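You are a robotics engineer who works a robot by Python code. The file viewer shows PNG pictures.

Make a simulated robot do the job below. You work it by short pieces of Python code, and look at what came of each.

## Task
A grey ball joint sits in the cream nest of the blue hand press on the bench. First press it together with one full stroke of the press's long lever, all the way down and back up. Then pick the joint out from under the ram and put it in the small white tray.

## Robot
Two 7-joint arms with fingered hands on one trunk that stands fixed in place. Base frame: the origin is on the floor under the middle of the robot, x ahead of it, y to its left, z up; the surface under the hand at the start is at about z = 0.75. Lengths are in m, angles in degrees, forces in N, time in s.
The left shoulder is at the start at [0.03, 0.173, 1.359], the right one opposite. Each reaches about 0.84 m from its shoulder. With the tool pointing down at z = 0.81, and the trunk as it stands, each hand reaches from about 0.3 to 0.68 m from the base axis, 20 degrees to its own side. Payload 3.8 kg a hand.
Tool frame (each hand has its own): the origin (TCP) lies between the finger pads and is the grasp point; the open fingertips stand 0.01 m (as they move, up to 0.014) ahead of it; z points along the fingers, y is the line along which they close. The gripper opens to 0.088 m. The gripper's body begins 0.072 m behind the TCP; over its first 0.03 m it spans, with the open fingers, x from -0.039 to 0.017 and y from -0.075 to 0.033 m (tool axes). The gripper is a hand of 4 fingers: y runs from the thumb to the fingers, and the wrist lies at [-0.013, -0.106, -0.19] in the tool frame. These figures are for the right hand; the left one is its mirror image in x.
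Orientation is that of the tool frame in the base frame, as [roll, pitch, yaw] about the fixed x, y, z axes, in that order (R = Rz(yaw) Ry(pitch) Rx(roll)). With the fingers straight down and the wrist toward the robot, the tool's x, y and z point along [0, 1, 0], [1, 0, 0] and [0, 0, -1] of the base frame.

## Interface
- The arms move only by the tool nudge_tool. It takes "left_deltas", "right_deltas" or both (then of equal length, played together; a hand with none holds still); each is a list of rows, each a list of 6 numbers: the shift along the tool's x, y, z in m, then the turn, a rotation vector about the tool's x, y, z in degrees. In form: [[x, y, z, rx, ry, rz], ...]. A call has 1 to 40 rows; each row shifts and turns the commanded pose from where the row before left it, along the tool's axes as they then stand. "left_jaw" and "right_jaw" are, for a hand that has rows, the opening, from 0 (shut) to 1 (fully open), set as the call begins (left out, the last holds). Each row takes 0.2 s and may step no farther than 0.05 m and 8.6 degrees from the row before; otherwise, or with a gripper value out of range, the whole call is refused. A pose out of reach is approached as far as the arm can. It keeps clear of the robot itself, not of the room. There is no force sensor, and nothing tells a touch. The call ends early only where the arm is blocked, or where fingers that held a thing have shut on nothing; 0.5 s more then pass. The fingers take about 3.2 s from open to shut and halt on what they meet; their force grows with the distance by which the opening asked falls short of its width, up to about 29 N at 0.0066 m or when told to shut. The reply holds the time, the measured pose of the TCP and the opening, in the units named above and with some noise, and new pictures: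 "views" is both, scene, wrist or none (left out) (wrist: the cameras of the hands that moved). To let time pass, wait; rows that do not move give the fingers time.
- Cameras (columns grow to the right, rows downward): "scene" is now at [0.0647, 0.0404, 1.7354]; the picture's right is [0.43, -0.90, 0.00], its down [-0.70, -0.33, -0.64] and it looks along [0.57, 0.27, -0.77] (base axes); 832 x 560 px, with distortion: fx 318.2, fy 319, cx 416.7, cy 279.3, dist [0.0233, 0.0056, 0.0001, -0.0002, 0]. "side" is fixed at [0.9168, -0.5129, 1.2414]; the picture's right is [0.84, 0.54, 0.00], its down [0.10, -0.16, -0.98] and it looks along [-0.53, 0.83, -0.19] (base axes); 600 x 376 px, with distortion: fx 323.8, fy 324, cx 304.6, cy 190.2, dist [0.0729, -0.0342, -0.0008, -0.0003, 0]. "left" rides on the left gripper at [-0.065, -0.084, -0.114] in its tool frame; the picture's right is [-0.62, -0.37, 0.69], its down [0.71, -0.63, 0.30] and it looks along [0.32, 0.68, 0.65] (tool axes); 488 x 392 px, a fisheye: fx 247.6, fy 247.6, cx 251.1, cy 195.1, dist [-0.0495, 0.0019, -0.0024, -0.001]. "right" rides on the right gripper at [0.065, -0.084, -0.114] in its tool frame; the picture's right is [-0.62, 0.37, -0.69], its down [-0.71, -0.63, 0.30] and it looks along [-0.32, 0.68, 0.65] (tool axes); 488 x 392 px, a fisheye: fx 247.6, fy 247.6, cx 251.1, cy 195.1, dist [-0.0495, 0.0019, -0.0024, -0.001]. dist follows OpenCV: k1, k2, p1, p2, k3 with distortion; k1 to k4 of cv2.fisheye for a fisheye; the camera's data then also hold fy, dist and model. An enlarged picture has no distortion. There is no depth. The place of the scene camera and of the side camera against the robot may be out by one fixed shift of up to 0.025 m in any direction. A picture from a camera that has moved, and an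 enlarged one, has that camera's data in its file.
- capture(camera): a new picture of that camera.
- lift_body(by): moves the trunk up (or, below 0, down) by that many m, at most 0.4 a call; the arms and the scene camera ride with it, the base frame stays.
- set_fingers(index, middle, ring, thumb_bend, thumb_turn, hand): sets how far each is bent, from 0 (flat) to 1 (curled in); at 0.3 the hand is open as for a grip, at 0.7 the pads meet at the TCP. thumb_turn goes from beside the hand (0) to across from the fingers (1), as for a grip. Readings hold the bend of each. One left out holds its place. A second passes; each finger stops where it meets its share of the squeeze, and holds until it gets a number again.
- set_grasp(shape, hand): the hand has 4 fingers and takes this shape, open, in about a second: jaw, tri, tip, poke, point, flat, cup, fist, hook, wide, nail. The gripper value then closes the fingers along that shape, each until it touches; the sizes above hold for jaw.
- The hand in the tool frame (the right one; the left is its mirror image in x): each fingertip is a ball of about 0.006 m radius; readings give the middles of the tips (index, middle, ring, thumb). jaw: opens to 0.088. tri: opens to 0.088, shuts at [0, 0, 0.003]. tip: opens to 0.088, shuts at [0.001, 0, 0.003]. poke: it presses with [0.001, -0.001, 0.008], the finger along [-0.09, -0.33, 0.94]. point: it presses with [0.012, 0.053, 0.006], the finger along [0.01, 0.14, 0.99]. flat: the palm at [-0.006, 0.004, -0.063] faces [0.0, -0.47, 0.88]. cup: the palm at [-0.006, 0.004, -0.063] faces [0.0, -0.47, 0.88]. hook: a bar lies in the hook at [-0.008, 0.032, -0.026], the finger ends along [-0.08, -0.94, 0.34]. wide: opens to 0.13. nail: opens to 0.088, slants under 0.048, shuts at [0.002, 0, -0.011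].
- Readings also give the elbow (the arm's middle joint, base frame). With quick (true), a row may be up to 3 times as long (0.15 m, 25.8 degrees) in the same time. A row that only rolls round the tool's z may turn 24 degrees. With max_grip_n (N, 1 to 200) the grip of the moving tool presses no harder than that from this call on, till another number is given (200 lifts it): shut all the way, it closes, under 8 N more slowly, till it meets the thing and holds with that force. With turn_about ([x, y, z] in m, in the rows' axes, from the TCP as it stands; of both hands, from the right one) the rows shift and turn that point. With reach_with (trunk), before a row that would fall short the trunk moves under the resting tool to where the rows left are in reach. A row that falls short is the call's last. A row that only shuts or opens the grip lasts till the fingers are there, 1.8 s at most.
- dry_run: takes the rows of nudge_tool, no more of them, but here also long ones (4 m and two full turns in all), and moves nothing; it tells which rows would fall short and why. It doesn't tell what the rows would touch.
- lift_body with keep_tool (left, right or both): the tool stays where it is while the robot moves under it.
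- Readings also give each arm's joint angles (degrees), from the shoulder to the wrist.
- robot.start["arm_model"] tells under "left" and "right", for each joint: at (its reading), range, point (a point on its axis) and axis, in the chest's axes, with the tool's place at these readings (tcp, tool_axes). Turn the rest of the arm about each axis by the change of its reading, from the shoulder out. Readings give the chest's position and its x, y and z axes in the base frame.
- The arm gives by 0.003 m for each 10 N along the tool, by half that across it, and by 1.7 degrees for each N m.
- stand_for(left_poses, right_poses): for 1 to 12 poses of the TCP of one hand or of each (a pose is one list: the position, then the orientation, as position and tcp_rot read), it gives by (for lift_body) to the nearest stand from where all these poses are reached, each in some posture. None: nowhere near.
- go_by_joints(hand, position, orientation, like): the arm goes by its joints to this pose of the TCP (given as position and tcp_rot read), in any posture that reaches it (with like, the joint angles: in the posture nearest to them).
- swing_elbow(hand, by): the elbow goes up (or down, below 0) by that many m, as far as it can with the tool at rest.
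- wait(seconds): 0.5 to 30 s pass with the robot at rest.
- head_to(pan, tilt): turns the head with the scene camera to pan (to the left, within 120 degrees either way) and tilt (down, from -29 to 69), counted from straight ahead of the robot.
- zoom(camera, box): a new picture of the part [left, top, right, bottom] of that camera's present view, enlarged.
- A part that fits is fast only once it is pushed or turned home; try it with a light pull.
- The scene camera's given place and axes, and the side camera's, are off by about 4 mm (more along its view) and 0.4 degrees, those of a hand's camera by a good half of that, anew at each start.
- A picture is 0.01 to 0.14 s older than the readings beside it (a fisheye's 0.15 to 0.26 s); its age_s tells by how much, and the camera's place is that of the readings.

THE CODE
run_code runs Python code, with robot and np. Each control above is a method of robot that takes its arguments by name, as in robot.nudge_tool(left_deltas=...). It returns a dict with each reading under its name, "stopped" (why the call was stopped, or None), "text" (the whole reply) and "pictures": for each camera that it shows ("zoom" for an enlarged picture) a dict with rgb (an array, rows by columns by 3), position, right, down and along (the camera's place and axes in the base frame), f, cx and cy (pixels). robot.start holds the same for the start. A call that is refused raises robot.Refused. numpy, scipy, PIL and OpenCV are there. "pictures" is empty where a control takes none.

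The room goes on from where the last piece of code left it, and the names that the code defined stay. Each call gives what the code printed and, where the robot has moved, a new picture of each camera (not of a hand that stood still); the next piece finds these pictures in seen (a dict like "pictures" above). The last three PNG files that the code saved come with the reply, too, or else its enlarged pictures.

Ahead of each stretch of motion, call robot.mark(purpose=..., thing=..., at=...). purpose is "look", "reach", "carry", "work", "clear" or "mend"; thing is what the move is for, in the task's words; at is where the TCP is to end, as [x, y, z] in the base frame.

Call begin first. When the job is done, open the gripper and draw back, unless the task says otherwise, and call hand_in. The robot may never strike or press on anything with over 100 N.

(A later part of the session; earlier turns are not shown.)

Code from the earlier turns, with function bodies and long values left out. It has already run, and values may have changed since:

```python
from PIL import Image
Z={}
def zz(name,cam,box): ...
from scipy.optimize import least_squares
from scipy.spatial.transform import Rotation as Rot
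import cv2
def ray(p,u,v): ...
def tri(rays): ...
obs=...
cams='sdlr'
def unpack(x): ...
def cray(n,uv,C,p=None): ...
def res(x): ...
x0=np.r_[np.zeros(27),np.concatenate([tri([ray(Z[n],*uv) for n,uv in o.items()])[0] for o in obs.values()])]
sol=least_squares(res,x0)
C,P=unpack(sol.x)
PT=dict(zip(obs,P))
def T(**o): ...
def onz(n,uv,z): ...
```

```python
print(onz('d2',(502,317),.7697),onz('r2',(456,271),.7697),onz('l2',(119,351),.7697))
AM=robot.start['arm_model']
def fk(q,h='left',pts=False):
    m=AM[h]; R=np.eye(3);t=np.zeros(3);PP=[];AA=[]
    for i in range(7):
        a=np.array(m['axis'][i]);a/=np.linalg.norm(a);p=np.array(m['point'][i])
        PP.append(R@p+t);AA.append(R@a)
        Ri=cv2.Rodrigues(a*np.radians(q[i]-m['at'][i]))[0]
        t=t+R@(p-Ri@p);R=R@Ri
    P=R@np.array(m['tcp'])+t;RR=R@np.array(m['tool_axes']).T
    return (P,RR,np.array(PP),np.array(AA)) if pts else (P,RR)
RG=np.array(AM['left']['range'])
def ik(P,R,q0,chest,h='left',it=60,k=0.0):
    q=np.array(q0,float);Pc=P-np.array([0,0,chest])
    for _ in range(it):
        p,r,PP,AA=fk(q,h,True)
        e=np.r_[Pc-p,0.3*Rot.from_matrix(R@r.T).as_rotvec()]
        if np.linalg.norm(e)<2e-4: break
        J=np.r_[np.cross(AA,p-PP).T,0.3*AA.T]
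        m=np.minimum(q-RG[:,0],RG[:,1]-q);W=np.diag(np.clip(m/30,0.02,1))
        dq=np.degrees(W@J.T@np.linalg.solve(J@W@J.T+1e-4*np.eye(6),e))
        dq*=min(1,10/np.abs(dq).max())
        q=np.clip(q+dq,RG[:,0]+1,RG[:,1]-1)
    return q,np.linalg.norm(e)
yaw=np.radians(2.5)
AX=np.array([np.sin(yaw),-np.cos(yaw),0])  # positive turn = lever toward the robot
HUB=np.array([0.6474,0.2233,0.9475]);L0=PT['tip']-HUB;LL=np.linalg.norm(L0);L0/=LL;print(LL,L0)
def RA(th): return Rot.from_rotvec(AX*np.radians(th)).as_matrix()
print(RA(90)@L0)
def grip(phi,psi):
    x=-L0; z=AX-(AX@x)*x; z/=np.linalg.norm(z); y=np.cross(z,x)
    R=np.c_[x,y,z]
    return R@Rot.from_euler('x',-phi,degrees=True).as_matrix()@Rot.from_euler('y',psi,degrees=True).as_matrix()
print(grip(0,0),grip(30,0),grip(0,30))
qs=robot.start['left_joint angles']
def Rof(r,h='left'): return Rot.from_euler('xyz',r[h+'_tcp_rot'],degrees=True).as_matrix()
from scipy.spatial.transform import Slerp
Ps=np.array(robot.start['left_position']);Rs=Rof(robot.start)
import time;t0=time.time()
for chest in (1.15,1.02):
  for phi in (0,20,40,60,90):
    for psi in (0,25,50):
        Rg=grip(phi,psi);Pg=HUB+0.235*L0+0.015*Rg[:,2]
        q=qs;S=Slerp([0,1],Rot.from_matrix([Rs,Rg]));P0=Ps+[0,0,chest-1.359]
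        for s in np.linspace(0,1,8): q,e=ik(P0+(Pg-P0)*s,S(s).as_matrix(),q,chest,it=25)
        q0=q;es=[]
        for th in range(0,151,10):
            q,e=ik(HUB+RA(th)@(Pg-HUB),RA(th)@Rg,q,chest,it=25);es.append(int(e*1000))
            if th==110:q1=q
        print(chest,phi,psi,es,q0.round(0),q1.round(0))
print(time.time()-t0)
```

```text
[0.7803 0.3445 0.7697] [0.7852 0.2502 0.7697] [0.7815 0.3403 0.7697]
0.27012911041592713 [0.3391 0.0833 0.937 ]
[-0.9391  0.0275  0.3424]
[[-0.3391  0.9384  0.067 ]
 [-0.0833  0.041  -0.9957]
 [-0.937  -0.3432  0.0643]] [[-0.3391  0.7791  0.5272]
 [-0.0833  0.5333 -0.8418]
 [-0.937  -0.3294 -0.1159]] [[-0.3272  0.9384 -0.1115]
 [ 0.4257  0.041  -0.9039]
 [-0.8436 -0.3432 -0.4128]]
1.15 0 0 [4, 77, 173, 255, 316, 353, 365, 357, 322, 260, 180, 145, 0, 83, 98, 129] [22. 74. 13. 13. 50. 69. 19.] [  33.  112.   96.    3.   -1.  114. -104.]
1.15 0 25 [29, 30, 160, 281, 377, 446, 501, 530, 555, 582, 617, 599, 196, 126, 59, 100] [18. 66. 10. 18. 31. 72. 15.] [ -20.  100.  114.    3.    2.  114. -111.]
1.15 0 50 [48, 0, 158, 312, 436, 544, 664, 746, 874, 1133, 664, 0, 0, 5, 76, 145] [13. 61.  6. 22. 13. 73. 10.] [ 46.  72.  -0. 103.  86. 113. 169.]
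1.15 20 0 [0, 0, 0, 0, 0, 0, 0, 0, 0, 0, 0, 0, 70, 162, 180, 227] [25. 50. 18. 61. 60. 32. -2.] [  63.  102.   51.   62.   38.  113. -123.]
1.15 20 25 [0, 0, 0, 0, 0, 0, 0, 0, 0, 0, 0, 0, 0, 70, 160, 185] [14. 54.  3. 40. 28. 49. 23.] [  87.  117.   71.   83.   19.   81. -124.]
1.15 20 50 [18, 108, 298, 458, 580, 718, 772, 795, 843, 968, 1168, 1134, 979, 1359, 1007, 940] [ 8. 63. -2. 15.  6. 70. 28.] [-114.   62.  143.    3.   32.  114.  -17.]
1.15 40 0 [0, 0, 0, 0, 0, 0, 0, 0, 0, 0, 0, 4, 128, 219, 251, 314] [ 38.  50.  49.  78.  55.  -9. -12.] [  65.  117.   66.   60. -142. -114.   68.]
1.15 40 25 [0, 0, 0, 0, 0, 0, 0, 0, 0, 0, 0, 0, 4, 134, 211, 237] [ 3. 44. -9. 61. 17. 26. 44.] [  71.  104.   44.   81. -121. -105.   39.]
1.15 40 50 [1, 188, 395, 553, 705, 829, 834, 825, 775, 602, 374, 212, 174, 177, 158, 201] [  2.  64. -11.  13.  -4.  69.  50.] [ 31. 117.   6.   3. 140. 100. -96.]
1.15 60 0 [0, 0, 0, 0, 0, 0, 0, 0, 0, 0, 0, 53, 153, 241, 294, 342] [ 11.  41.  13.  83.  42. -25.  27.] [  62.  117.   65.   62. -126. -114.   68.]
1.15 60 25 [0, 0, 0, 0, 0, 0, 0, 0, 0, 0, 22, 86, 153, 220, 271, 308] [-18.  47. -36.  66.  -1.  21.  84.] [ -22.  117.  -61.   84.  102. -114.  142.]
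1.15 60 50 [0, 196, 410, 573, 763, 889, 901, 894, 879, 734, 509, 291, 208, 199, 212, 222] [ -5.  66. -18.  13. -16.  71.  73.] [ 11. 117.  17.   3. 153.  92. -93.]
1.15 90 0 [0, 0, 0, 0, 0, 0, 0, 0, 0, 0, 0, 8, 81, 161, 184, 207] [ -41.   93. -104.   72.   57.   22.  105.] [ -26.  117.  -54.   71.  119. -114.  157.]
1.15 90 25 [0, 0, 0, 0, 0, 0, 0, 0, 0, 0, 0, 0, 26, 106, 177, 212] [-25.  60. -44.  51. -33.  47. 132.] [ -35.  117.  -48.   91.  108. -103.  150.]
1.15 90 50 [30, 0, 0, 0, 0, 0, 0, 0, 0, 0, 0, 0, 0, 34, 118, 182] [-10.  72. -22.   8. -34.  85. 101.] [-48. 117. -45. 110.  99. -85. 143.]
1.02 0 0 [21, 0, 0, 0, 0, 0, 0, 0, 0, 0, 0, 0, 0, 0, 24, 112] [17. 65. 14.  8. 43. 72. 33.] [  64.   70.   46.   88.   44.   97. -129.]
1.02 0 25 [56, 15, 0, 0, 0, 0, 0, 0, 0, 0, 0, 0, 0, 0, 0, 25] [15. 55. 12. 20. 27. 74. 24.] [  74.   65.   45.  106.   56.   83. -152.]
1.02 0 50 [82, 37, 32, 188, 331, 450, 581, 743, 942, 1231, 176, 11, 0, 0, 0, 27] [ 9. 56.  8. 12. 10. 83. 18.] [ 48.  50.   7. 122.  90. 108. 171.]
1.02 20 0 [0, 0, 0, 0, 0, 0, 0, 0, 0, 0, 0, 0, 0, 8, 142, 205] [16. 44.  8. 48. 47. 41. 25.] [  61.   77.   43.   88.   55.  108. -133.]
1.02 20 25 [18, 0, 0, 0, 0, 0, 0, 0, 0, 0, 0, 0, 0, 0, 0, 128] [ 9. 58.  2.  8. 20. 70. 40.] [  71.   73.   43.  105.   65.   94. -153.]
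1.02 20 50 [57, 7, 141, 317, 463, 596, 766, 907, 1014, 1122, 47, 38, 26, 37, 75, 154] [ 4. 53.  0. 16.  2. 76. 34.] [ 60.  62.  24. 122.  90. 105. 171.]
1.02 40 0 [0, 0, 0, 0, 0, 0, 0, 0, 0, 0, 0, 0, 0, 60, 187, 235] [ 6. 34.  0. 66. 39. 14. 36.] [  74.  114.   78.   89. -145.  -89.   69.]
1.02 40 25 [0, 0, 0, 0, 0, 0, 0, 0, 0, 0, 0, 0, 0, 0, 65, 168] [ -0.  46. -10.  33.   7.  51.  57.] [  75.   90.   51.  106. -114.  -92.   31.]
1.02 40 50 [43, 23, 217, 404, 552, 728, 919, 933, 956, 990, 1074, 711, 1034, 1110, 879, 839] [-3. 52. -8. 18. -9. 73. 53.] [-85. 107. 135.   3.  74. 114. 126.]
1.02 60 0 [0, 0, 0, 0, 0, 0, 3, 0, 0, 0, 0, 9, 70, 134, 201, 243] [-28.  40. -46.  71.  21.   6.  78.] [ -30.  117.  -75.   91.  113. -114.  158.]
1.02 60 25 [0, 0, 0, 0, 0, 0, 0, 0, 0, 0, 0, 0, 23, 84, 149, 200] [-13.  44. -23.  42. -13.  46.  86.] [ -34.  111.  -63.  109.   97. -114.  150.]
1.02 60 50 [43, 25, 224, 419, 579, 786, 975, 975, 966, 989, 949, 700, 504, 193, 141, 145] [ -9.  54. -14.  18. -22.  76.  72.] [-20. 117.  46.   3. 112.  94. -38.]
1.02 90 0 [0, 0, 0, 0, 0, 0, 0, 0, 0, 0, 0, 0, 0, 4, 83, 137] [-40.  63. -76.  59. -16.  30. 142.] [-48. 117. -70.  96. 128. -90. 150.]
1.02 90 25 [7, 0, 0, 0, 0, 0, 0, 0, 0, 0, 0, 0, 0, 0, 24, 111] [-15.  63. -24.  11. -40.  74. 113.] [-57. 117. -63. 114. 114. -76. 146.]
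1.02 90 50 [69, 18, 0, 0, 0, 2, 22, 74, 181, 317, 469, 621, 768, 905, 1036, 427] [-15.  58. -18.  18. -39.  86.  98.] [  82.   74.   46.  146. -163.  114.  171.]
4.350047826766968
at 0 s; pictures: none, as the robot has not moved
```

```python
yaw=np.radians(2.0);AX=np.array([np.sin(yaw),-np.cos(yaw),0])
RP=Rot.from_euler('z',yaw).as_matrix()
BAR=np.array([0,0.003,-0.028]);RGR=0.238
def lever_pose(th):
    R=RA(th)@grip(30-0.5*th,12)
    return HUB+RA(th)@(RGR*L0)-R@BAR,R
# rough sphere model of left hand in tool frame
def seg(a,b,r,n=5): return [(*p,r) for p in np.linspace(a,b,n)]
def hand_model(w=0.05):
    S=[]
    for x0,x1 in((-.012,-.005),(.009,.009),(.03,.023)):
        S+=seg((x0,.02,-.075),((x0+x1)/2,.02+w*.5,-.043),.009)+seg(((x0+x1)/2,.02+w*.5,-.043),(x1,w,.002),.007)
    S+=seg((0,-.025,-.09),(0,-.017-w*.5,-.05),.013)+seg((0,-.017-w*.5,-.05),(0,-w,.001),.007)
    for x in(0,.02): S+=seg((x,.012,-.078),(x,-.035,-.108),.02)
    S+=seg((.013,-.065,-.135),(.013,-.106,-.19),.045)
    S+=[(-.07,-.093,-.123,.024)]+seg((-.065,-.09,-.125),(0,-.07,-.135),.012)
    return np.array(S)
def dbox(P,lo,hi): return np.linalg.norm(np.maximum(np.maximum(np.array(lo)-P,P-np.array(hi)),0),axis=1)
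def dcap(P,a,b,r):
    a=np.array(a);b=np.array(b);t=np.clip((P-a)@(b-a)/((b-a)@(b-a)),0,1);return np.linalg.norm(P-a-t[:,None]*(b-a),axis=1)-r
def dcyl(P,c,r,z0,z1): return np.hypot(np.maximum(np.linalg.norm(P[:,:2]-c,axis=1)-r,0),np.maximum(np.maximum(z0-P[:,2],P[:,2]-z1),0))
def clear(Pp,R,w=.05,lever=True):
    S=hand_model(w);P=S[:,:3]@R.T+Pp
    D=dict(stop=dcap(P,(.64,.27,1.04),(.64,.27,1.131),.004),disc=dcyl(P,np.array([.632,.286]),.04,1.068,1.095),
      ram=dbox(P,(.608,.276,.865),(.636,.304,1.08)),head=dbox(P,(.6,.255,.895),(.72,.325,.995)),hub=dcap(P,(.648,.21,.948),(.647,.26,.948),.02),
      col=dbox(P,(.695,.26,.77),(.76,.325,.99)),clamp=dcap(P,(.494,.311,.795),(.568,.271,.8),.009))
    if lever: D['lever']=dcap(P,HUB,PT['tip'],.011)
    return {k:int(1000*(d-S[:,3]).min()) for k,d in D.items()}
def rows_from(poses,P0,R0):
    rows=[]
    for P,R in poses:
        rows.append([*(R0.T@(P-P0)),*Rot.from_matrix(R0.T@R).as_rotvec(degrees=True)]);P0,R0=P,R
    rows=np.array(rows);return rows
def ease(n,a=.25):
    t=(np.arange(n)+.5)/n;v=np.minimum(1,np.minimum(t,1-t)/a);return np.cumsum(v)/v.sum()
def bez(pts,s):
    pts=np.array(pts,float)
    while len(pts)>1: pts=pts[:-1]*(1-s)+pts[1:]*s
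    return pts[0]
def approach(P0,R0,n=22):
    Pg,Rg=lever_pose(0);S=Slerp([0,1],Rot.from_matrix([R0,Rg]))
    sr=np.r_[ease(n-5,.15),np.ones(5)]
    return [(bez([P0,Pg-0.2*Rg[:,2],Pg-0.08*Rg[:,2],Pg],s),S(min(1,u)).as_matrix()) for s,u in zip(ease(n),sr)]
for chest in (1.2,1.15):
    P0=Ps+[0,0,chest-1.3592];path=approach(P0,Rs);q=qs
    for P,R in path:
        q,e=ik(P,R,q,chest)
        if chest==1.15: print(P,clear(P,R))
    for th in range(0,151,10):
        P,R=lever_pose(th);q,e=ik(P,R,q,chest);PP=fk(q,pts=True)[2]+[0,0,chest]
        print(chest,th,int(e*1000),q.round(0),PP[3],PP[5],min(clear(P,R,.01,False).items(),key=lambda t:t[1]))
rw=rows_from(path,P0,Rs);print(np.linalg.norm(rw[:,:3],axis=1).max(),np.linalg.norm(rw[:,3:],axis=1).max())
def pl(P,R): return [*map(float,P),*map(float,Rot.from_matrix(R).as_euler('xyz',degrees=True))]
def ballR(al,yw=0):
    a=np.radians(al);z=np.array([np.sin(a),0,-np.cos(a)]);y=np.array([0,1.,0]);return Rot.from_euler('z',yw,degrees=True).as_matrix()@np.c_[np.cross(y,z),y,z]
print(robot.stand_for(left_poses=[pl(*lever_pose(t)) for t in(0,40,80,110,130)]+[pl([.62,.29,.81],ballR(45)),pl([.558,.102,.79],ballR(20))])['text'])
```

```text
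1.2 0 0 [20. 49. 13. 66. 49. 19.  4.] [0.2834 0.3156 1.3436] [0.5662 0.3237 1.2447] ('stop', 39)
1.2 10 0 [ 43.  51.  45.  80.  57.  11. -28.] [0.2426 0.3885 1.3166] [0.523  0.3371 1.2242] ('stop', 28)
1.2 20 0 [ 59.  60.  66.  90.  55.   9. -47.] [0.2061 0.4391 1.259 ] [0.4857 0.3499 1.1981] ('stop', 20)
1.2 30 0 [ 68.  68.  74.  97.  49.  13. -58.] [0.1758 0.4626 1.2123] [0.4546 0.3621 1.1679] ('stop', 20)
1.2 40 0 [ 74.  73.  76. 100.  44.  21. -66.] [0.151  0.4734 1.1796] [0.43   0.3735 1.1351] ('stop', 42)
1.2 50 0 [ 77.  77.  75. 102.  37.  32. -72.] [0.132  0.4777 1.1546] [0.4117 0.3841 1.1011] ('disc', 51)
1.2 60 0 [ 80.  81.  73. 101.  30.  42. -79.] [0.1191 0.4778 1.1331] [0.3991 0.3938 1.067 ] ('disc', 66)
1.2 70 0 [ 81.  84.  71.  98.  23.  52. -86.] [0.1118 0.4748 1.1133] [0.3915 0.4024 1.0337] ('disc', 87)
1.2 80 0 [ 82.  87.  69.  95.  16.  60. -93.] [0.1094 0.4694 1.0946] [0.3881 0.4098 1.0019] ('disc', 110)
1.2 90 0 [  81.   91.   67.   90.    8.   68. -102.] [0.1112 0.462  1.077 ] [0.3881 0.4161 0.9719] ('disc', 130)
1.2 100 0 [  80.   94.   66.   84.    1.   74. -111.] [0.1166 0.4528 1.0605] [0.3907 0.421  0.9436] ('clamp', 141)
1.2 110 0 [  78.   97.   66.   78.   -5.   79. -122.] [0.125  0.4417 1.0452] [0.3953 0.4246 0.9169] ('clamp', 115)
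1.2 120 0 [  76.  100.   66.   71.  -11.   81. -133.] [0.1362 0.4286 1.0309] [0.4015 0.4267 0.8915] ('clamp', 90)
1.2 130 0 [  73.  104.   66.   63.  -16.   83. -145.] [0.1504 0.4126 1.0176] [0.409  0.4274 0.8669] ('clamp', 65)
1.2 140 0 [  69.  107.   68.   53.  -20.   84. -158.] [0.1684 0.3915 1.0044] [0.4181 0.4267 0.8425] ('clamp', 40)
1.2 150 0 [  63.  113.   74.   40.  -26.   86. -170.] [0.1921 0.3594 0.9901] [0.4288 0.4246 0.8183] ('clamp', 18)
[0.4775 0.3925 1.1994] {'stop': 165, 'disc': 140, 'ram': 158, 'head': 217, 'hub': 277, 'col': 267, 'clamp': 394, 'lever': 228}
[0.486  0.3921 1.2006] {'stop': 160, 'disc': 137, 'ram': 155, 'head': 216, 'hub': 276, 'col': 263, 'clamp': 397, 'lever': 223}
[0.4998 0.3911 1.2023] {'stop': 154, 'disc': 133, 'ram': 152, 'head': 215, 'hub': 273, 'col': 257, 'clamp': 399, 'lever': 214}
[0.5182 0.389  1.2042] {'stop': 146, 'disc': 129, 'ram': 148, 'head': 213, 'hub': 270, 'col': 249, 'clamp': 399, 'lever': 201}
[0.5403 0.3852 1.206 ] {'stop': 137, 'disc': 124, 'ram': 145, 'head': 213, 'hub': 266, 'col': 240, 'clamp': 399, 'lever': 185}
[0.5652 0.379  1.2072] {'stop': 128, 'disc': 119, 'ram': 143, 'head': 210, 'hub': 261, 'col': 230, 'clamp': 400, 'lever': 167}
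[0.5879 0.3713 1.2073] {'stop': 122, 'disc': 116, 'ram': 140, 'head': 205, 'hub': 256, 'col': 219, 'clamp': 400, 'lever': 149}
[0.6085 0.3622 1.2065] {'stop': 116, 'disc': 110, 'ram': 135, 'head': 199, 'hub': 249, 'col': 208, 'clamp': 399, 'lever': 132}
[0.6271 0.3519 1.2049] {'stop': 105, 'disc': 103, 'ram': 127, 'head': 191, 'hub': 241, 'col': 198, 'clamp': 396, 'lever': 116}
[0.6439 0.3406 1.2026] {'stop': 89, 'disc': 97, 'ram': 121, 'head': 183, 'hub': 233, 'col': 189, 'clamp': 393, 'lever': 101}
[0.659  0.3285 1.1995] {'stop': 76, 'disc': 90, 'ram': 117, 'head': 175, 'hub': 225, 'col': 180, 'clamp': 389, 'lever': 87}
[0.6726 0.3156 1.196 ] {'stop': 66, 'disc': 85, 'ram': 114, 'head': 167, 'hub': 216, 'col': 172, 'clamp': 384, 'lever': 73}
[0.6848 0.3023 1.192 ] {'stop': 60, 'disc': 81, 'ram': 112, 'head': 159, 'hub': 209, 'col': 164, 'clamp': 379, 'lever': 60}
[0.6957 0.2886 1.1877] {'stop': 60, 'disc': 78, 'ram': 111, 'head': 152, 'hub': 201, 'col': 157, 'clamp': 375, 'lever': 48}
[0.7055 0.2748 1.1831] {'stop': 63, 'disc': 76, 'ram': 105, 'head': 146, 'hub': 195, 'col': 150, 'clamp': 371, 'lever': 39}
[0.7143 0.261  1.1783] {'stop': 63, 'disc': 70, 'ram': 95, 'head': 141, 'hub': 191, 'col': 144, 'clamp': 368, 'lever': 32}
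[0.7223 0.2473 1.1735] {'stop': 56, 'disc': 64, 'ram': 90, 'head': 137, 'hub': 188, 'col': 138, 'clamp': 366, 'lever': 28}
[0.7283 0.2364 1.1696] {'stop': 49, 'disc': 61, 'ram': 88, 'head': 135, 'hub': 187, 'col': 134, 'clamp': 364, 'lever': 27}
[0.7327 0.2282 1.1667] {'stop': 44, 'disc': 59, 'ram': 87, 'head': 133, 'hub': 186, 'col': 132, 'clamp': 363, 'lever': 26}
[0.7357 0.2224 1.1646] {'stop': 41, 'disc': 57, 'ram': 87, 'head': 132, 'hub': 185, 'col': 130, 'clamp': 362, 'lever': 23}
[0.7375 0.219  1.1634] {'stop': 39, 'disc': 57, 'ram': 86, 'head': 132, 'hub': 184, 'col': 129, 'clamp': 361, 'lever': 20}
[0.738  0.2179 1.163 ] {'stop': 39, 'disc': 57, 'ram': 86, 'head': 132, 'hub': 184, 'col': 129, 'clamp': 361, 'lever': 18}
1.15 0 0 [16. 46.  8. 63. 43. 23. 15.] [0.2762 0.3019 1.3172] [0.5662 0.3237 1.2447] ('stop', 39)
1.15 10 0 [ 37.  44.  37.  79.  55.  15. -17.] [0.2367 0.3677 1.3071] [0.523  0.3371 1.2242] ('stop', 28)
1.15 20 0 [ 56.  51.  62.  89.  59.  12. -42.] [0.2022 0.4253 1.2595] [0.4856 0.3499 1.1981] ('stop', 20)
1.15 30 0 [ 67.  60.  74.  97.  56.  14. -56.] [0.1737 0.4579 1.2094] [0.4546 0.3621 1.1679] ('stop', 20)
1.15 40 0 [ 73.  66.  77. 101.  50.  21. -65.] [0.1501 0.4736 1.1729] [0.43   0.3735 1.1351] ('stop', 42)
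1.15 50 0 [ 77.  70.  77. 104.  44.  30. -72.] [0.1316 0.4812 1.1455] [0.4116 0.3842 1.1011] ('disc', 51)
1.15 60 0 [ 80.  74.  75. 104.  37.  40. -78.] [0.1187 0.484  1.1223] [0.3991 0.3938 1.067 ] ('disc', 66)
1.15 70 0 [ 81.  77.  73. 103.  29.  49. -85.] [0.111  0.4834 1.1012] [0.3915 0.4024 1.0337] ('disc', 87)
1.15 80 0 [ 82.  81.  71. 100.  22.  58. -93.] [0.1079 0.4805 1.0814] [0.3881 0.4098 1.0019] ('disc', 110)
1.15 90 0 [  82.   84.   69.   96.   14.   65. -101.] [0.1087 0.4754 1.0625] [0.3881 0.4161 0.9719] ('disc', 130)
1.15 100 0 [  81.   87.   68.   91.    7.   70. -110.] [0.1126 0.4685 1.0445] [0.3907 0.421  0.9436] ('clamp', 141)
1.15 110 0 [  80.   91.   67.   86.   -1.   74. -120.] [0.1189 0.4598 1.0272] [0.3953 0.4245 0.9169] ('clamp', 115)
1.15 120 0 [  78.   94.   67.   81.   -7.   77. -130.] [0.1274 0.4492 1.0105] [0.4015 0.4267 0.8915] ('clamp', 90)
1.15 130 0 [  76.   98.   67.   74.  -13.   78. -141.] [0.1381 0.4363 0.9945] [0.4091 0.4274 0.8668] ('clamp', 65)
1.15 140 0 [  73.  101.   68.   67.  -18.   78. -153.] [0.1512 0.4203 0.9788] [0.4181 0.4267 0.8426] ('clamp', 40)
1.15 150 0 [  70.  106.   71.   58.  -23.   78. -164.] [0.1669 0.3984 0.9613] [0.4289 0.4247 0.8183] ('clamp', 18)
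0.025702951175082464 5.83172504394375
by: -0.3
at 0 s; pictures: scene, side
```

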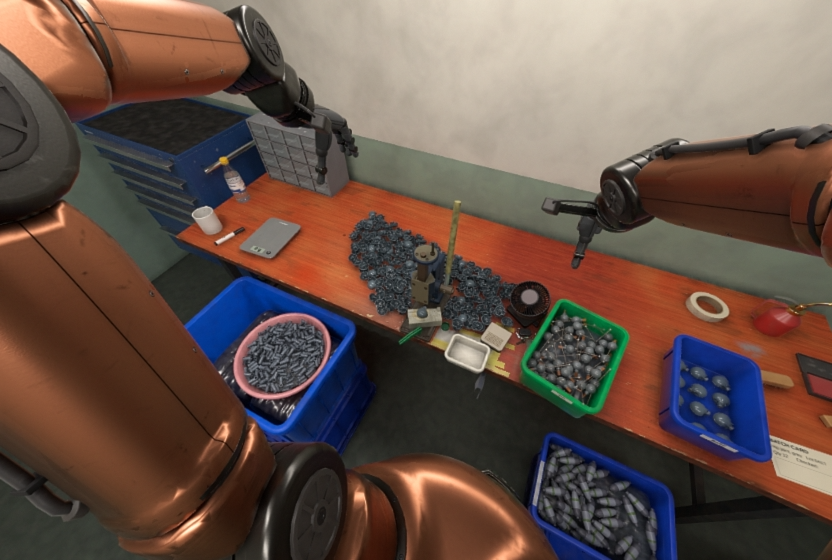

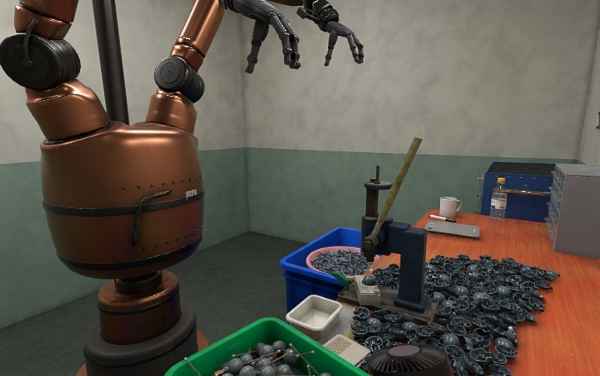

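```python
for t in (0,40,80,100,110,120,130): print(t,robot.stand_for(left_poses=[pl(*lever_pose(t))])['text'])
print('ball',robot.stand_for(left_poses=[pl([.62,.29,.81],ballR(45))])['text'])
for al,yw in((20,0),(30,0),(45,0),(20,-30),(10,-60),(30,-30)): print('tray',al,yw,robot.stand_for(left_poses=[pl([.558,.102,.79],ballR(al,yw))])['text'])
path=approach(Ps,Rs)+[lever_pose(t) for t in range(8,137,8)]
print(robot.dry_run(left_deltas=rows_from(path,Ps,Rs).tolist())['text'])
```

```text
0 by: -0.1
40 by: 0.0
80 by: -0.1
100 by: -0.2
110 by: -0.3
120 by: -0.3
130 by: -0.3
ball by: -0.2
tray 20 0 by: -0.3
tray 30 0 by: -0.2
tray 45 0 by: -0.2
tray 20 -30 by: -0.2
tray 10 -60 by: -0.2
tray 30 -30 by: -0.2
left hand would fall short: row 36, 37, 38, 39 (row 36: joint 2 at its end (1 is at the shoulder); short by 0.009 m and 2.0 degrees; the last pose is in reach with the trunk moved by -0.2 m; with reach_with the robot looks for a place from which the rows are in reach)
left fingertips at the last pose, as now bent (base frame): [[0.424, 0.181, 0.859], [0.435, 0.181, 0.867], [0.446, 0.185, 0.876], [0.463, 0.244, 0.794]]
at 0 s; pictures: scene, side
```

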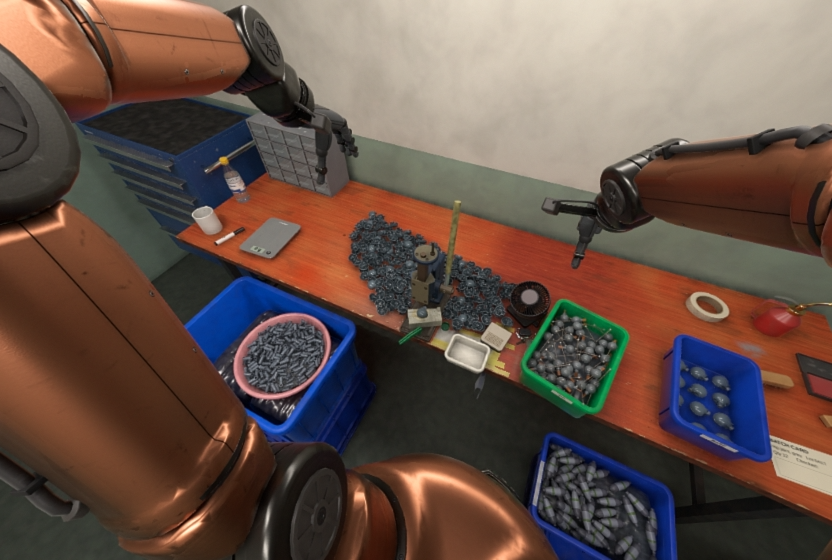

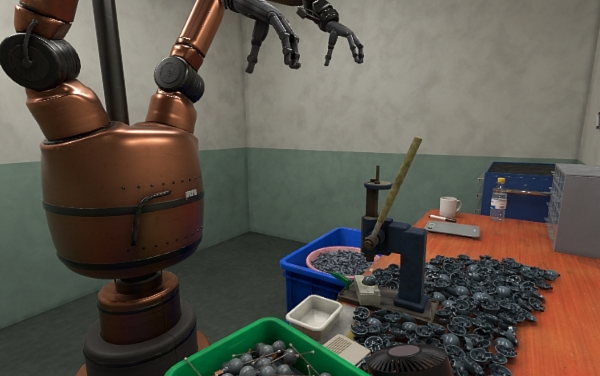

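```python
Pg,Rg=lever_pose(0)
robot.mark(purpose='reach',thing="the press's long lever",at=Pg.tolist())
r=robot.lift_body(by=-0.21);print(r['text'])
Pc=np.array(r['left_position']);Rc=Rof(r)
path=approach(Pc,Rc)+[lever_pose(t) for t in range(8,145,8)]
print(robot.dry_run(left_deltas=rows_from(path,Pc,Rc).tolist())['text'])
```

```text
time_s: 3.1
left_position: [0.4732, 0.3929, 1.1985]
left_tcp_rot: [179.9, 0.0, 90.0]
left_grip_width: 0.0875
left_shape: jaw
left_bend: [0.3, 0.3, 0.3, 0.3, 0.97]
left_fingertips: [[-0.0053, 0.0492, 0.0018], [0.0089, 0.0501, 0.0038], [0.023, 0.05, 0.0008], [-0.0001, -0.0504, 0.0009]]
left_joint angles: [20.0, 5.2, -2.0, 94.2, -2.3, 39.3, -27.5]
left_elbow: [0.089, 0.303, 1.4374]
right_position: [0.5526, -0.0406, 1.1164]
right_tcp_rot: [179.9, 0.1, 90.0]
right_grip_width: 0.0879
right_shape: jaw
right_bend: [0.3, 0.3, 0.3, 0.3, 0.97]
right_fingertips: [[0.0046, 0.0487, 0.0026], [-0.0087, 0.0502, 0.0027], [-0.0229, 0.0494, 0.0008], [-0.0001, -0.0502, 0.0006]]
right_joint angles: [-42.5, 32.7, -28.3, 98.1, -33.2, 26.2, 42.1]
right_elbow: [0.1884, -0.1436, 1.4314]
trunk travel left (down, up): [-0.156, 0.434]
chest position: [-0.0001, -0.0002, 1.1482]
chest axes: [[1.0, 0.0, -0.0003], [0.0, 1.0, -0.0001], [0.0003, 0.0001, 1.0]]
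head pan, tilt: [25.5, 50.5]
every row is in reach
left fingertips at the last pose, as now bent (base frame): [[0.442, 0.18, 0.825], [0.452, 0.18, 0.835], [0.461, 0.184, 0.845], [0.488, 0.249, 0.77]]
at 3 s; pictures: scene, right, left, side
```

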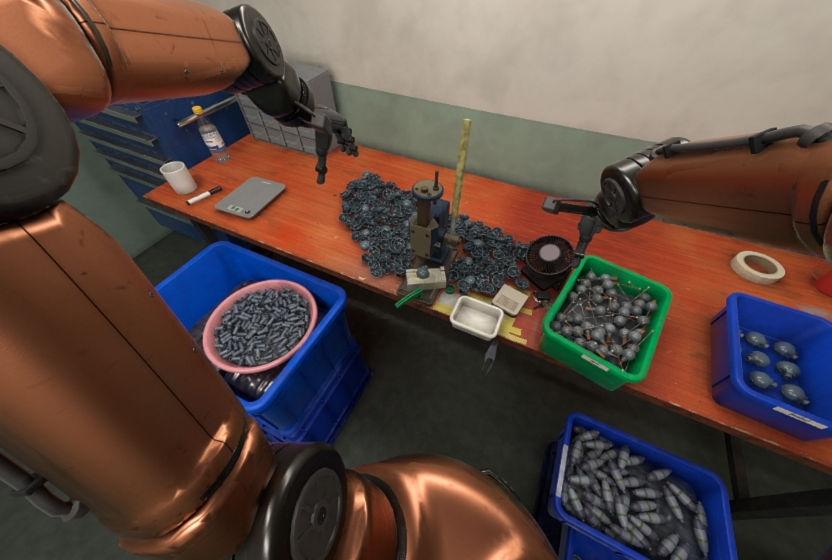

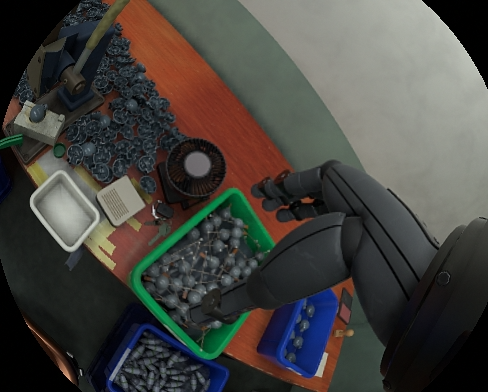

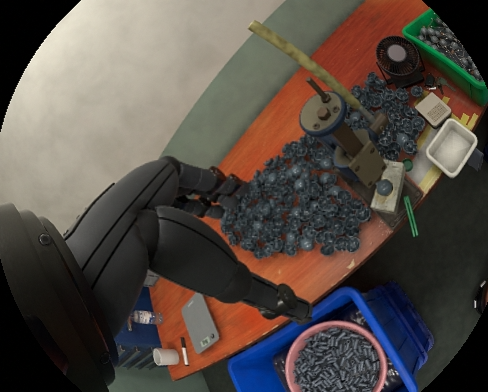

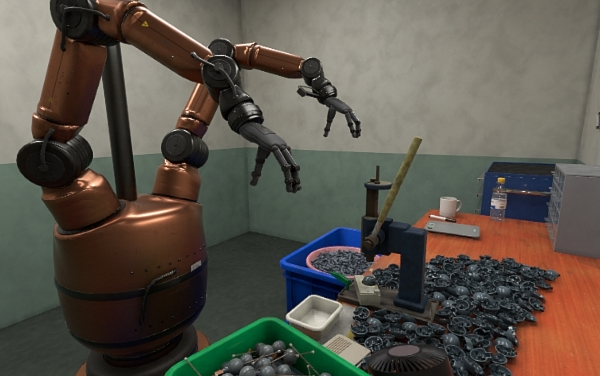

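```python
def proj(p,X,c=None):
    X=np.atleast_2d(X).astype(float);o=np.array(p['position']);M=np.array([p['right'],p['down'],p['along']])
    if c: o=o+C[c][0];M=Rot.from_rotvec(C[c][1]).apply(M)
    Y=(X-o)@M.T
    K=np.array([[p['f'],0,p['cx']],[0,p.get('fy',p['f']),p['cy']],[0,0,1.]])
    if p.get('model')=='fisheye': return cv2.fisheye.projectPoints(Y[None],np.zeros(3),np.zeros(3),K,np.array(p['dist'],float))[0][0]
    return cv2.projectPoints(Y,np.zeros(3),np.zeros(3),K,np.array(p.get('dist',np.zeros(5)),float))[0][:,0]
def zz(name,cam,box):
    r=robot.zoom(camera=cam,box=box); p=r['pictures']['zoom']; Z[name]=p
    Image.fromarray(p['rgb']).save(name+'.png')
zz('l4','left',[355,150,415,215]);zz('r4','right',[15,92,66,145]);zz('s6','scene',[390,235,472,295])
print('tip',proj(seen['left'],PT['tip'],'l'),proj(seen['scene'],PT['tip'],'s'))
for n in('l4','r4','s6'): print(n,proj(Z[n],[PT['ball'],PT['nscrew'],PT['bfr'],PT['pbr']],n[0]).round(0).tolist(),Z[n]['f'])
```

```text
tip [[250.6631  23.6278]] [[466.9174 119.7432]]
l4 [[209.0, 280.0], [295.0, 132.0], [493.0, 316.0], [202.0, 161.0]] 1328.0
r4 [[277.0, 254.0], [423.0, 330.0], [244.0, 409.0], [219.0, 143.0]] 562.3
s6 [[336.0, 358.0], [527.0, 373.0], [397.0, 617.0], [371.0, 186.0]] 2997.8
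at 3 s; pictures: l4.png, r4.png, s6.png
```

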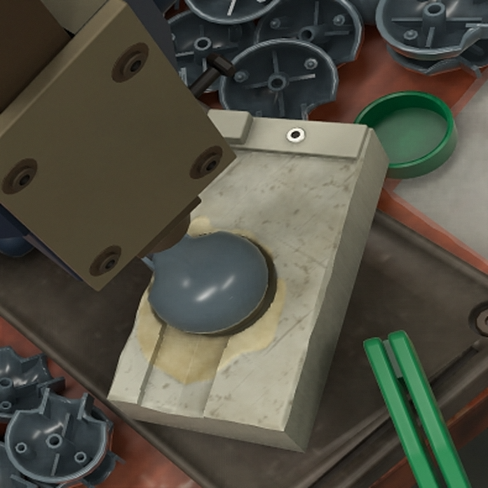

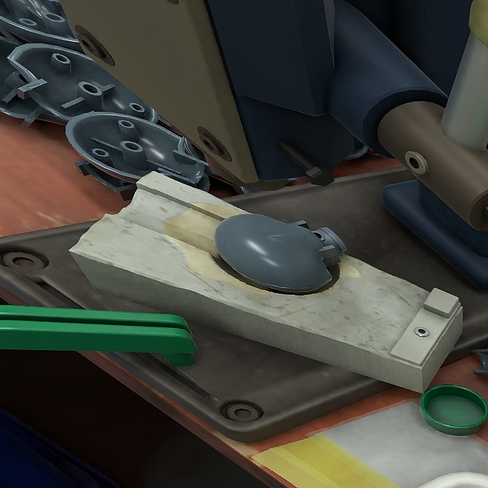

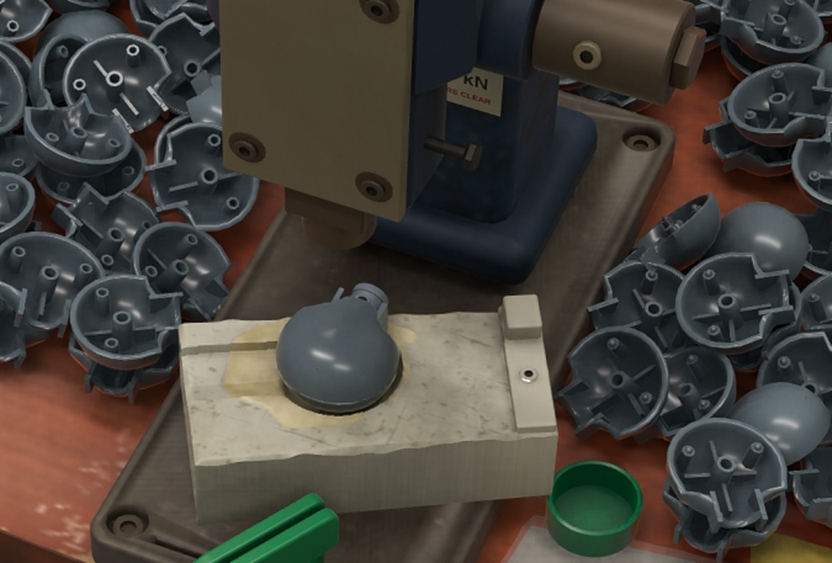

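```python
def go(path,**kw):
    global Pc,Rc,last
    rw=rows_from(path,Pc,Rc)
    r=robot.nudge_tool(left_deltas=rw.tolist(),**kw);last=r
    Pc,Rc=path[-1]
    Pm=np.array(r['left_position']);Rm=Rof(r)
    print('stopped',r['stopped'],'t',r['time_s'],'pos',Pm,'err',Pm-Pc,'rot err',Rot.from_matrix(Rc.T@Rm).as_rotvec(degrees=True).round(2))
    print(r['left_grip_width'],r['left_bend'],r['left_fingertips'],r['left_joint angles'],r['chest position'])
    return r
r=go(approach(Pc,Rc,20))
zz('d7','side',[330,100,470,220])
```

```text
stopped None t 7.4 pos [0.7397 0.2194 1.1621] err [ 0.0017  0.0015 -0.0009] rot err [ 0.07  0.   -0.08]
0.0875 [0.3, 0.3, 0.3, 0.3, 0.97] [[-0.0053, 0.0492, 0.0018], [0.0089, 0.0501, 0.0038], [0.023, 0.05, 0.0008], [-0.0001, -0.0504, 0.0009]] [15.3, 45.8, 7.5, 62.5, 42.4, 24.0, 16.1] [-0.0, -0.0002, 1.1481]
at 7 s; pictures: scene, left, side, d7.png
```

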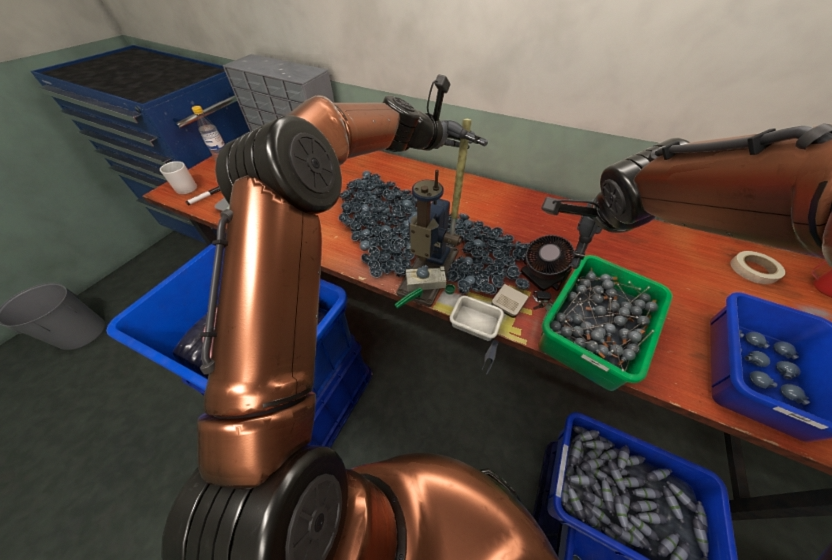

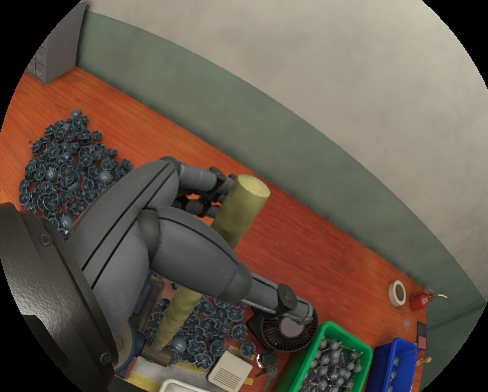

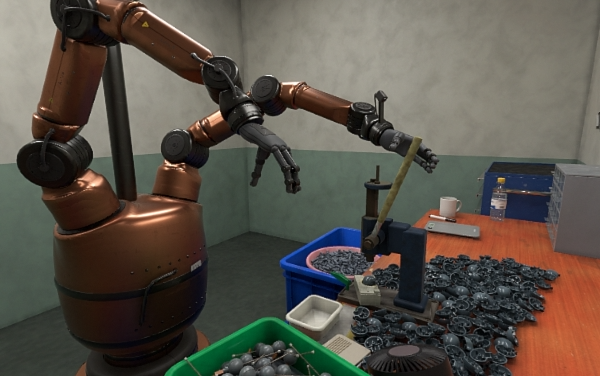

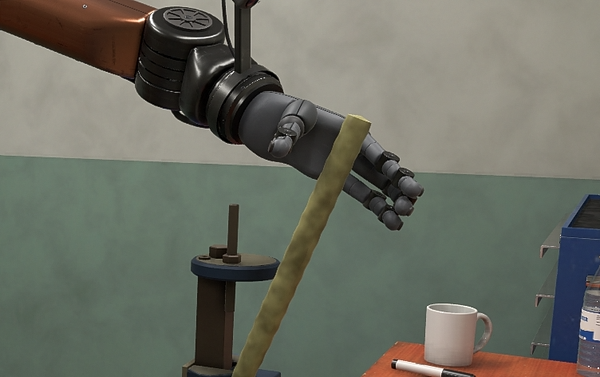

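```python
print('tip pred',proj(seen['left'],PT['tip'],'l'))
r=go([(Pc,Rc)],left_jaw=0.0)
zz('l5','left',[150,130,310,290]);zz('s7','scene',[430,100,505,160]);zz('d7','side',[370,115,450,185])
```

```text
tip pred [[256.6676 180.3115]]
stopped None t 11.1 pos [0.7408 0.2197 1.1612] err [ 0.0028  0.0018 -0.0018] rot err [ 0.09  0.   -0.21]
0.0 [0.7, 0.72, 0.72, 0.7, 1.0] [[-0.0066, 0.0011, 0.0023], [0.0086, 0.0011, 0.0028], [0.0229, 0.0, 0.001], [0.0, -0.0034, 0.002]] [15.3, 45.9, 7.4, 62.2, 42.3, 24.2, 16.2] [0.001, 0.0005, 1.1493]
at 11 s; pictures: scene, left, side, l5.png, s7.png, d7.png
```

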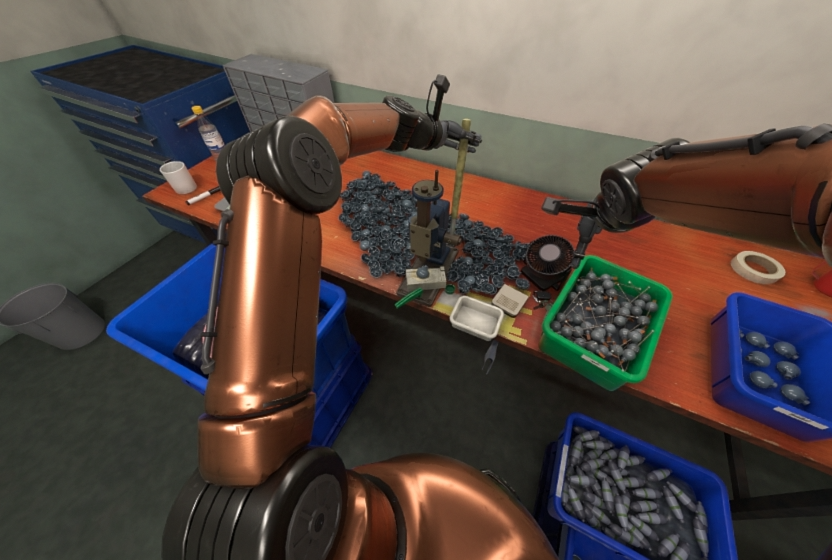

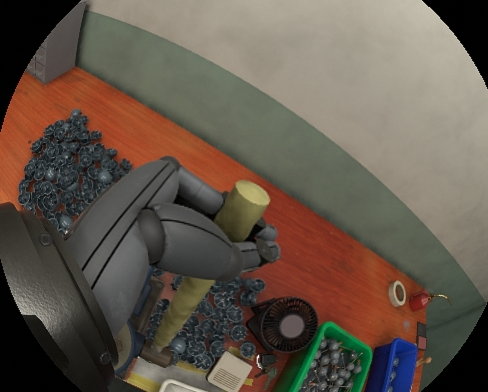

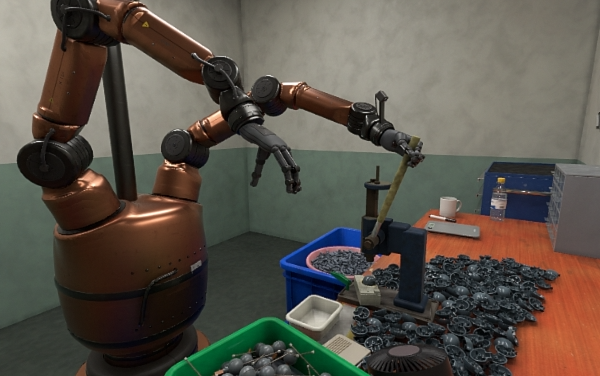

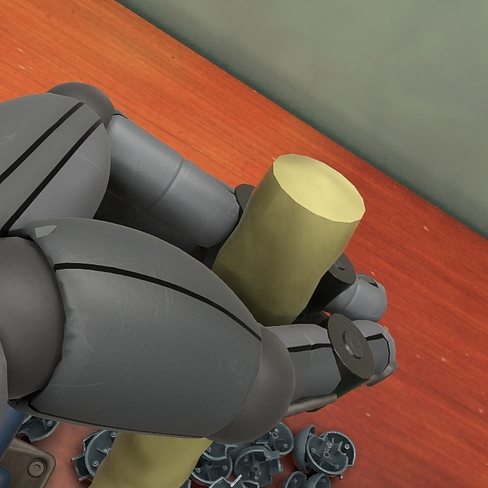

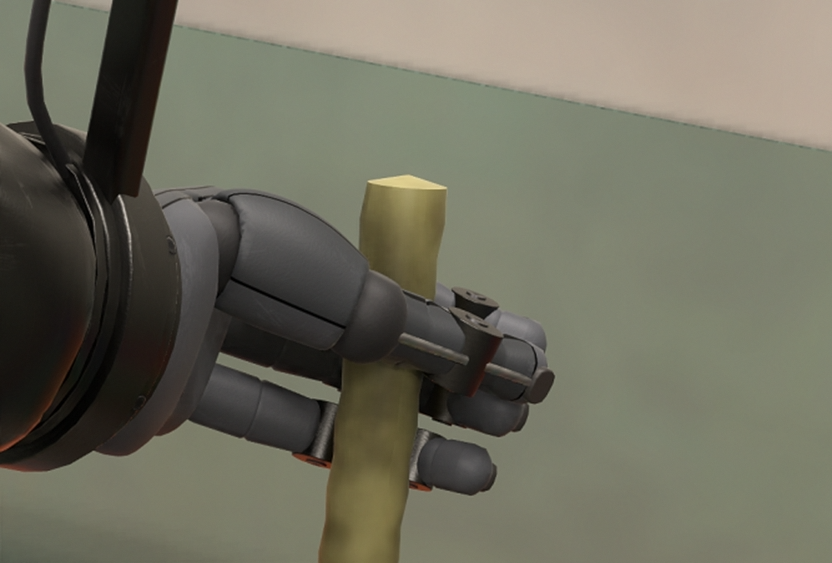

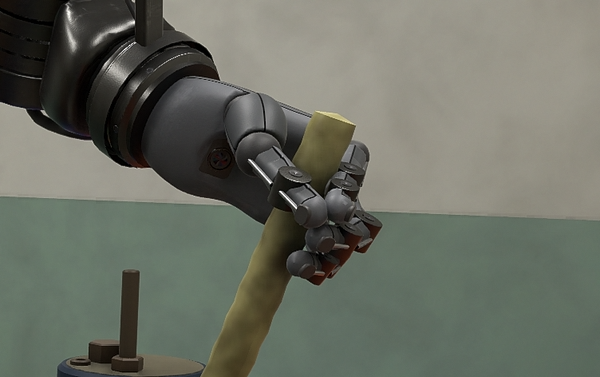

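```python
OFF=np.array([0.0015,0.001,-0.001])   # measured minus my nominal command
robot.mark(purpose='work',thing="the press's long lever",at=lever_pose(60)[0].tolist())
n=14
r=go([(lever_pose(60*s)[0]-OFF*s,lever_pose(60*s)[1]) for s in ease(n)])
zz('l5','left',[150,130,310,290]);zz('d8','side',[280,150,440,310]);zz('d9','side',[350,255,392,310])
```

```text
stopped None t 14.3 pos [0.4954 0.2002 1.1255] err [ 0.0013 -0.0061 -0.0001] rot err [-0.12 -0.02 -0.1 ]
0.0 [0.72, 0.73, 0.72, 0.74, 1.0] [[-0.0056, -0.0028, 0.0018], [0.01, -0.0021, 0.0005], [0.0229, -0.002, 0.0007], [0.0008, 0.0012, 0.0002]] [79.7, 74.2, 75.5, 104.9, 37.7, 39.0, -79.3] [0.0, -0.0012, 1.1499]
at 14 s; pictures: scene, left, side, l5.png, d8.png, d9.png
```

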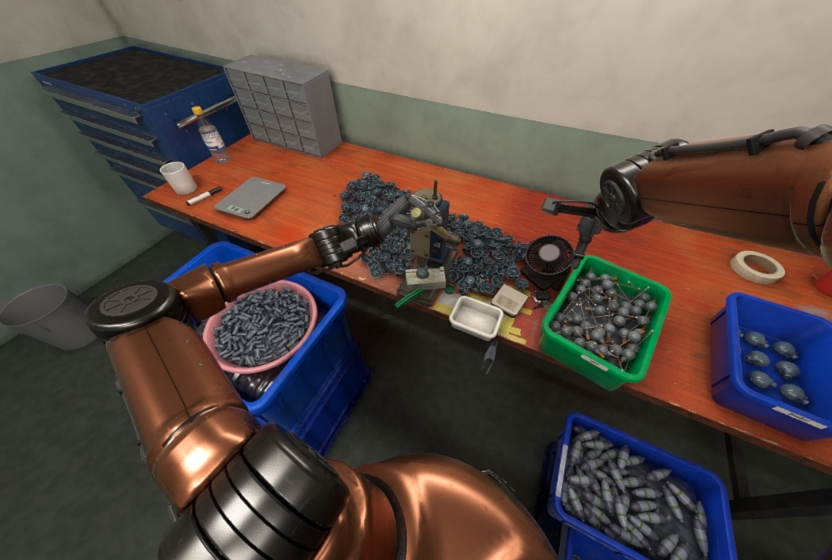

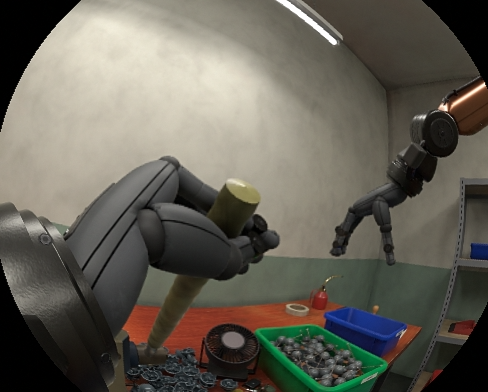

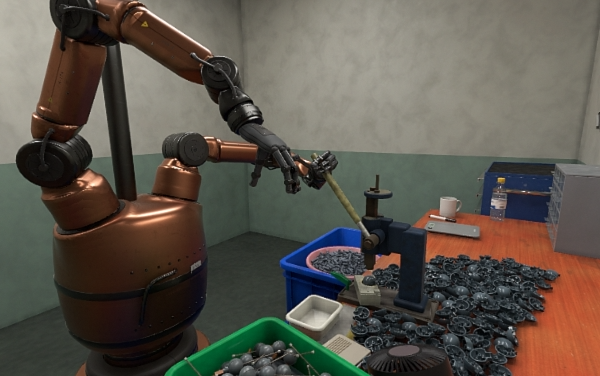

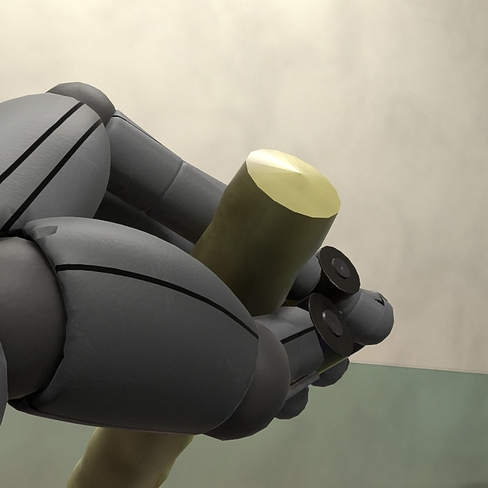

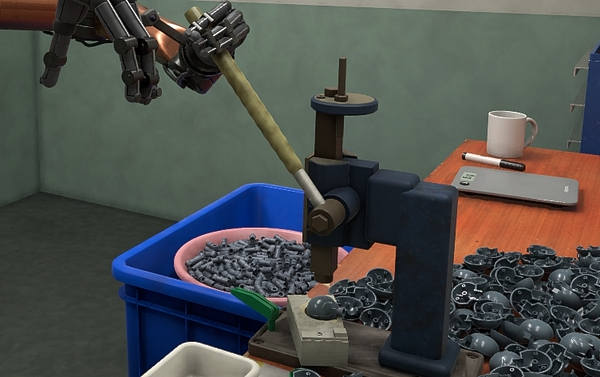

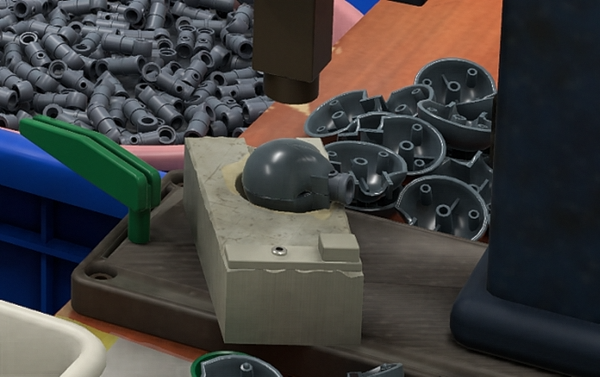

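```python
zz('s8','scene',[380,180,470,250]);zz('d10','side',[295,138,355,200]);zz('d11','side',[345,130,445,230])
print('ram', tri([cray('d9',(292,104),C),(PT['hex'],np.array([0,0,1.]))])[0], tri([cray('d5',(293,49),C),(PT['hex'],np.array([0,0,1.]))])[0])
print('stop', tri([cray('d8',(342,58),C),(PT['stop'],np.array([0,0,1.]))])[0])
print('tip',T(d8=(192,12),l5=(293,183)),'pred',HUB+RA(60)@L0*LL)
```

```text
ram [0.6217 0.2901 0.8389] [0.6215 0.29   0.8623]
stop [0.6399 0.2701 1.1079]
tip (array([0.4745, 0.2359, 1.1497]), array([0.0026, 0.0026])) pred [0.4738 0.2365 1.154 ]
at 14 s; pictures: s8.png, d10.png, d11.png
```

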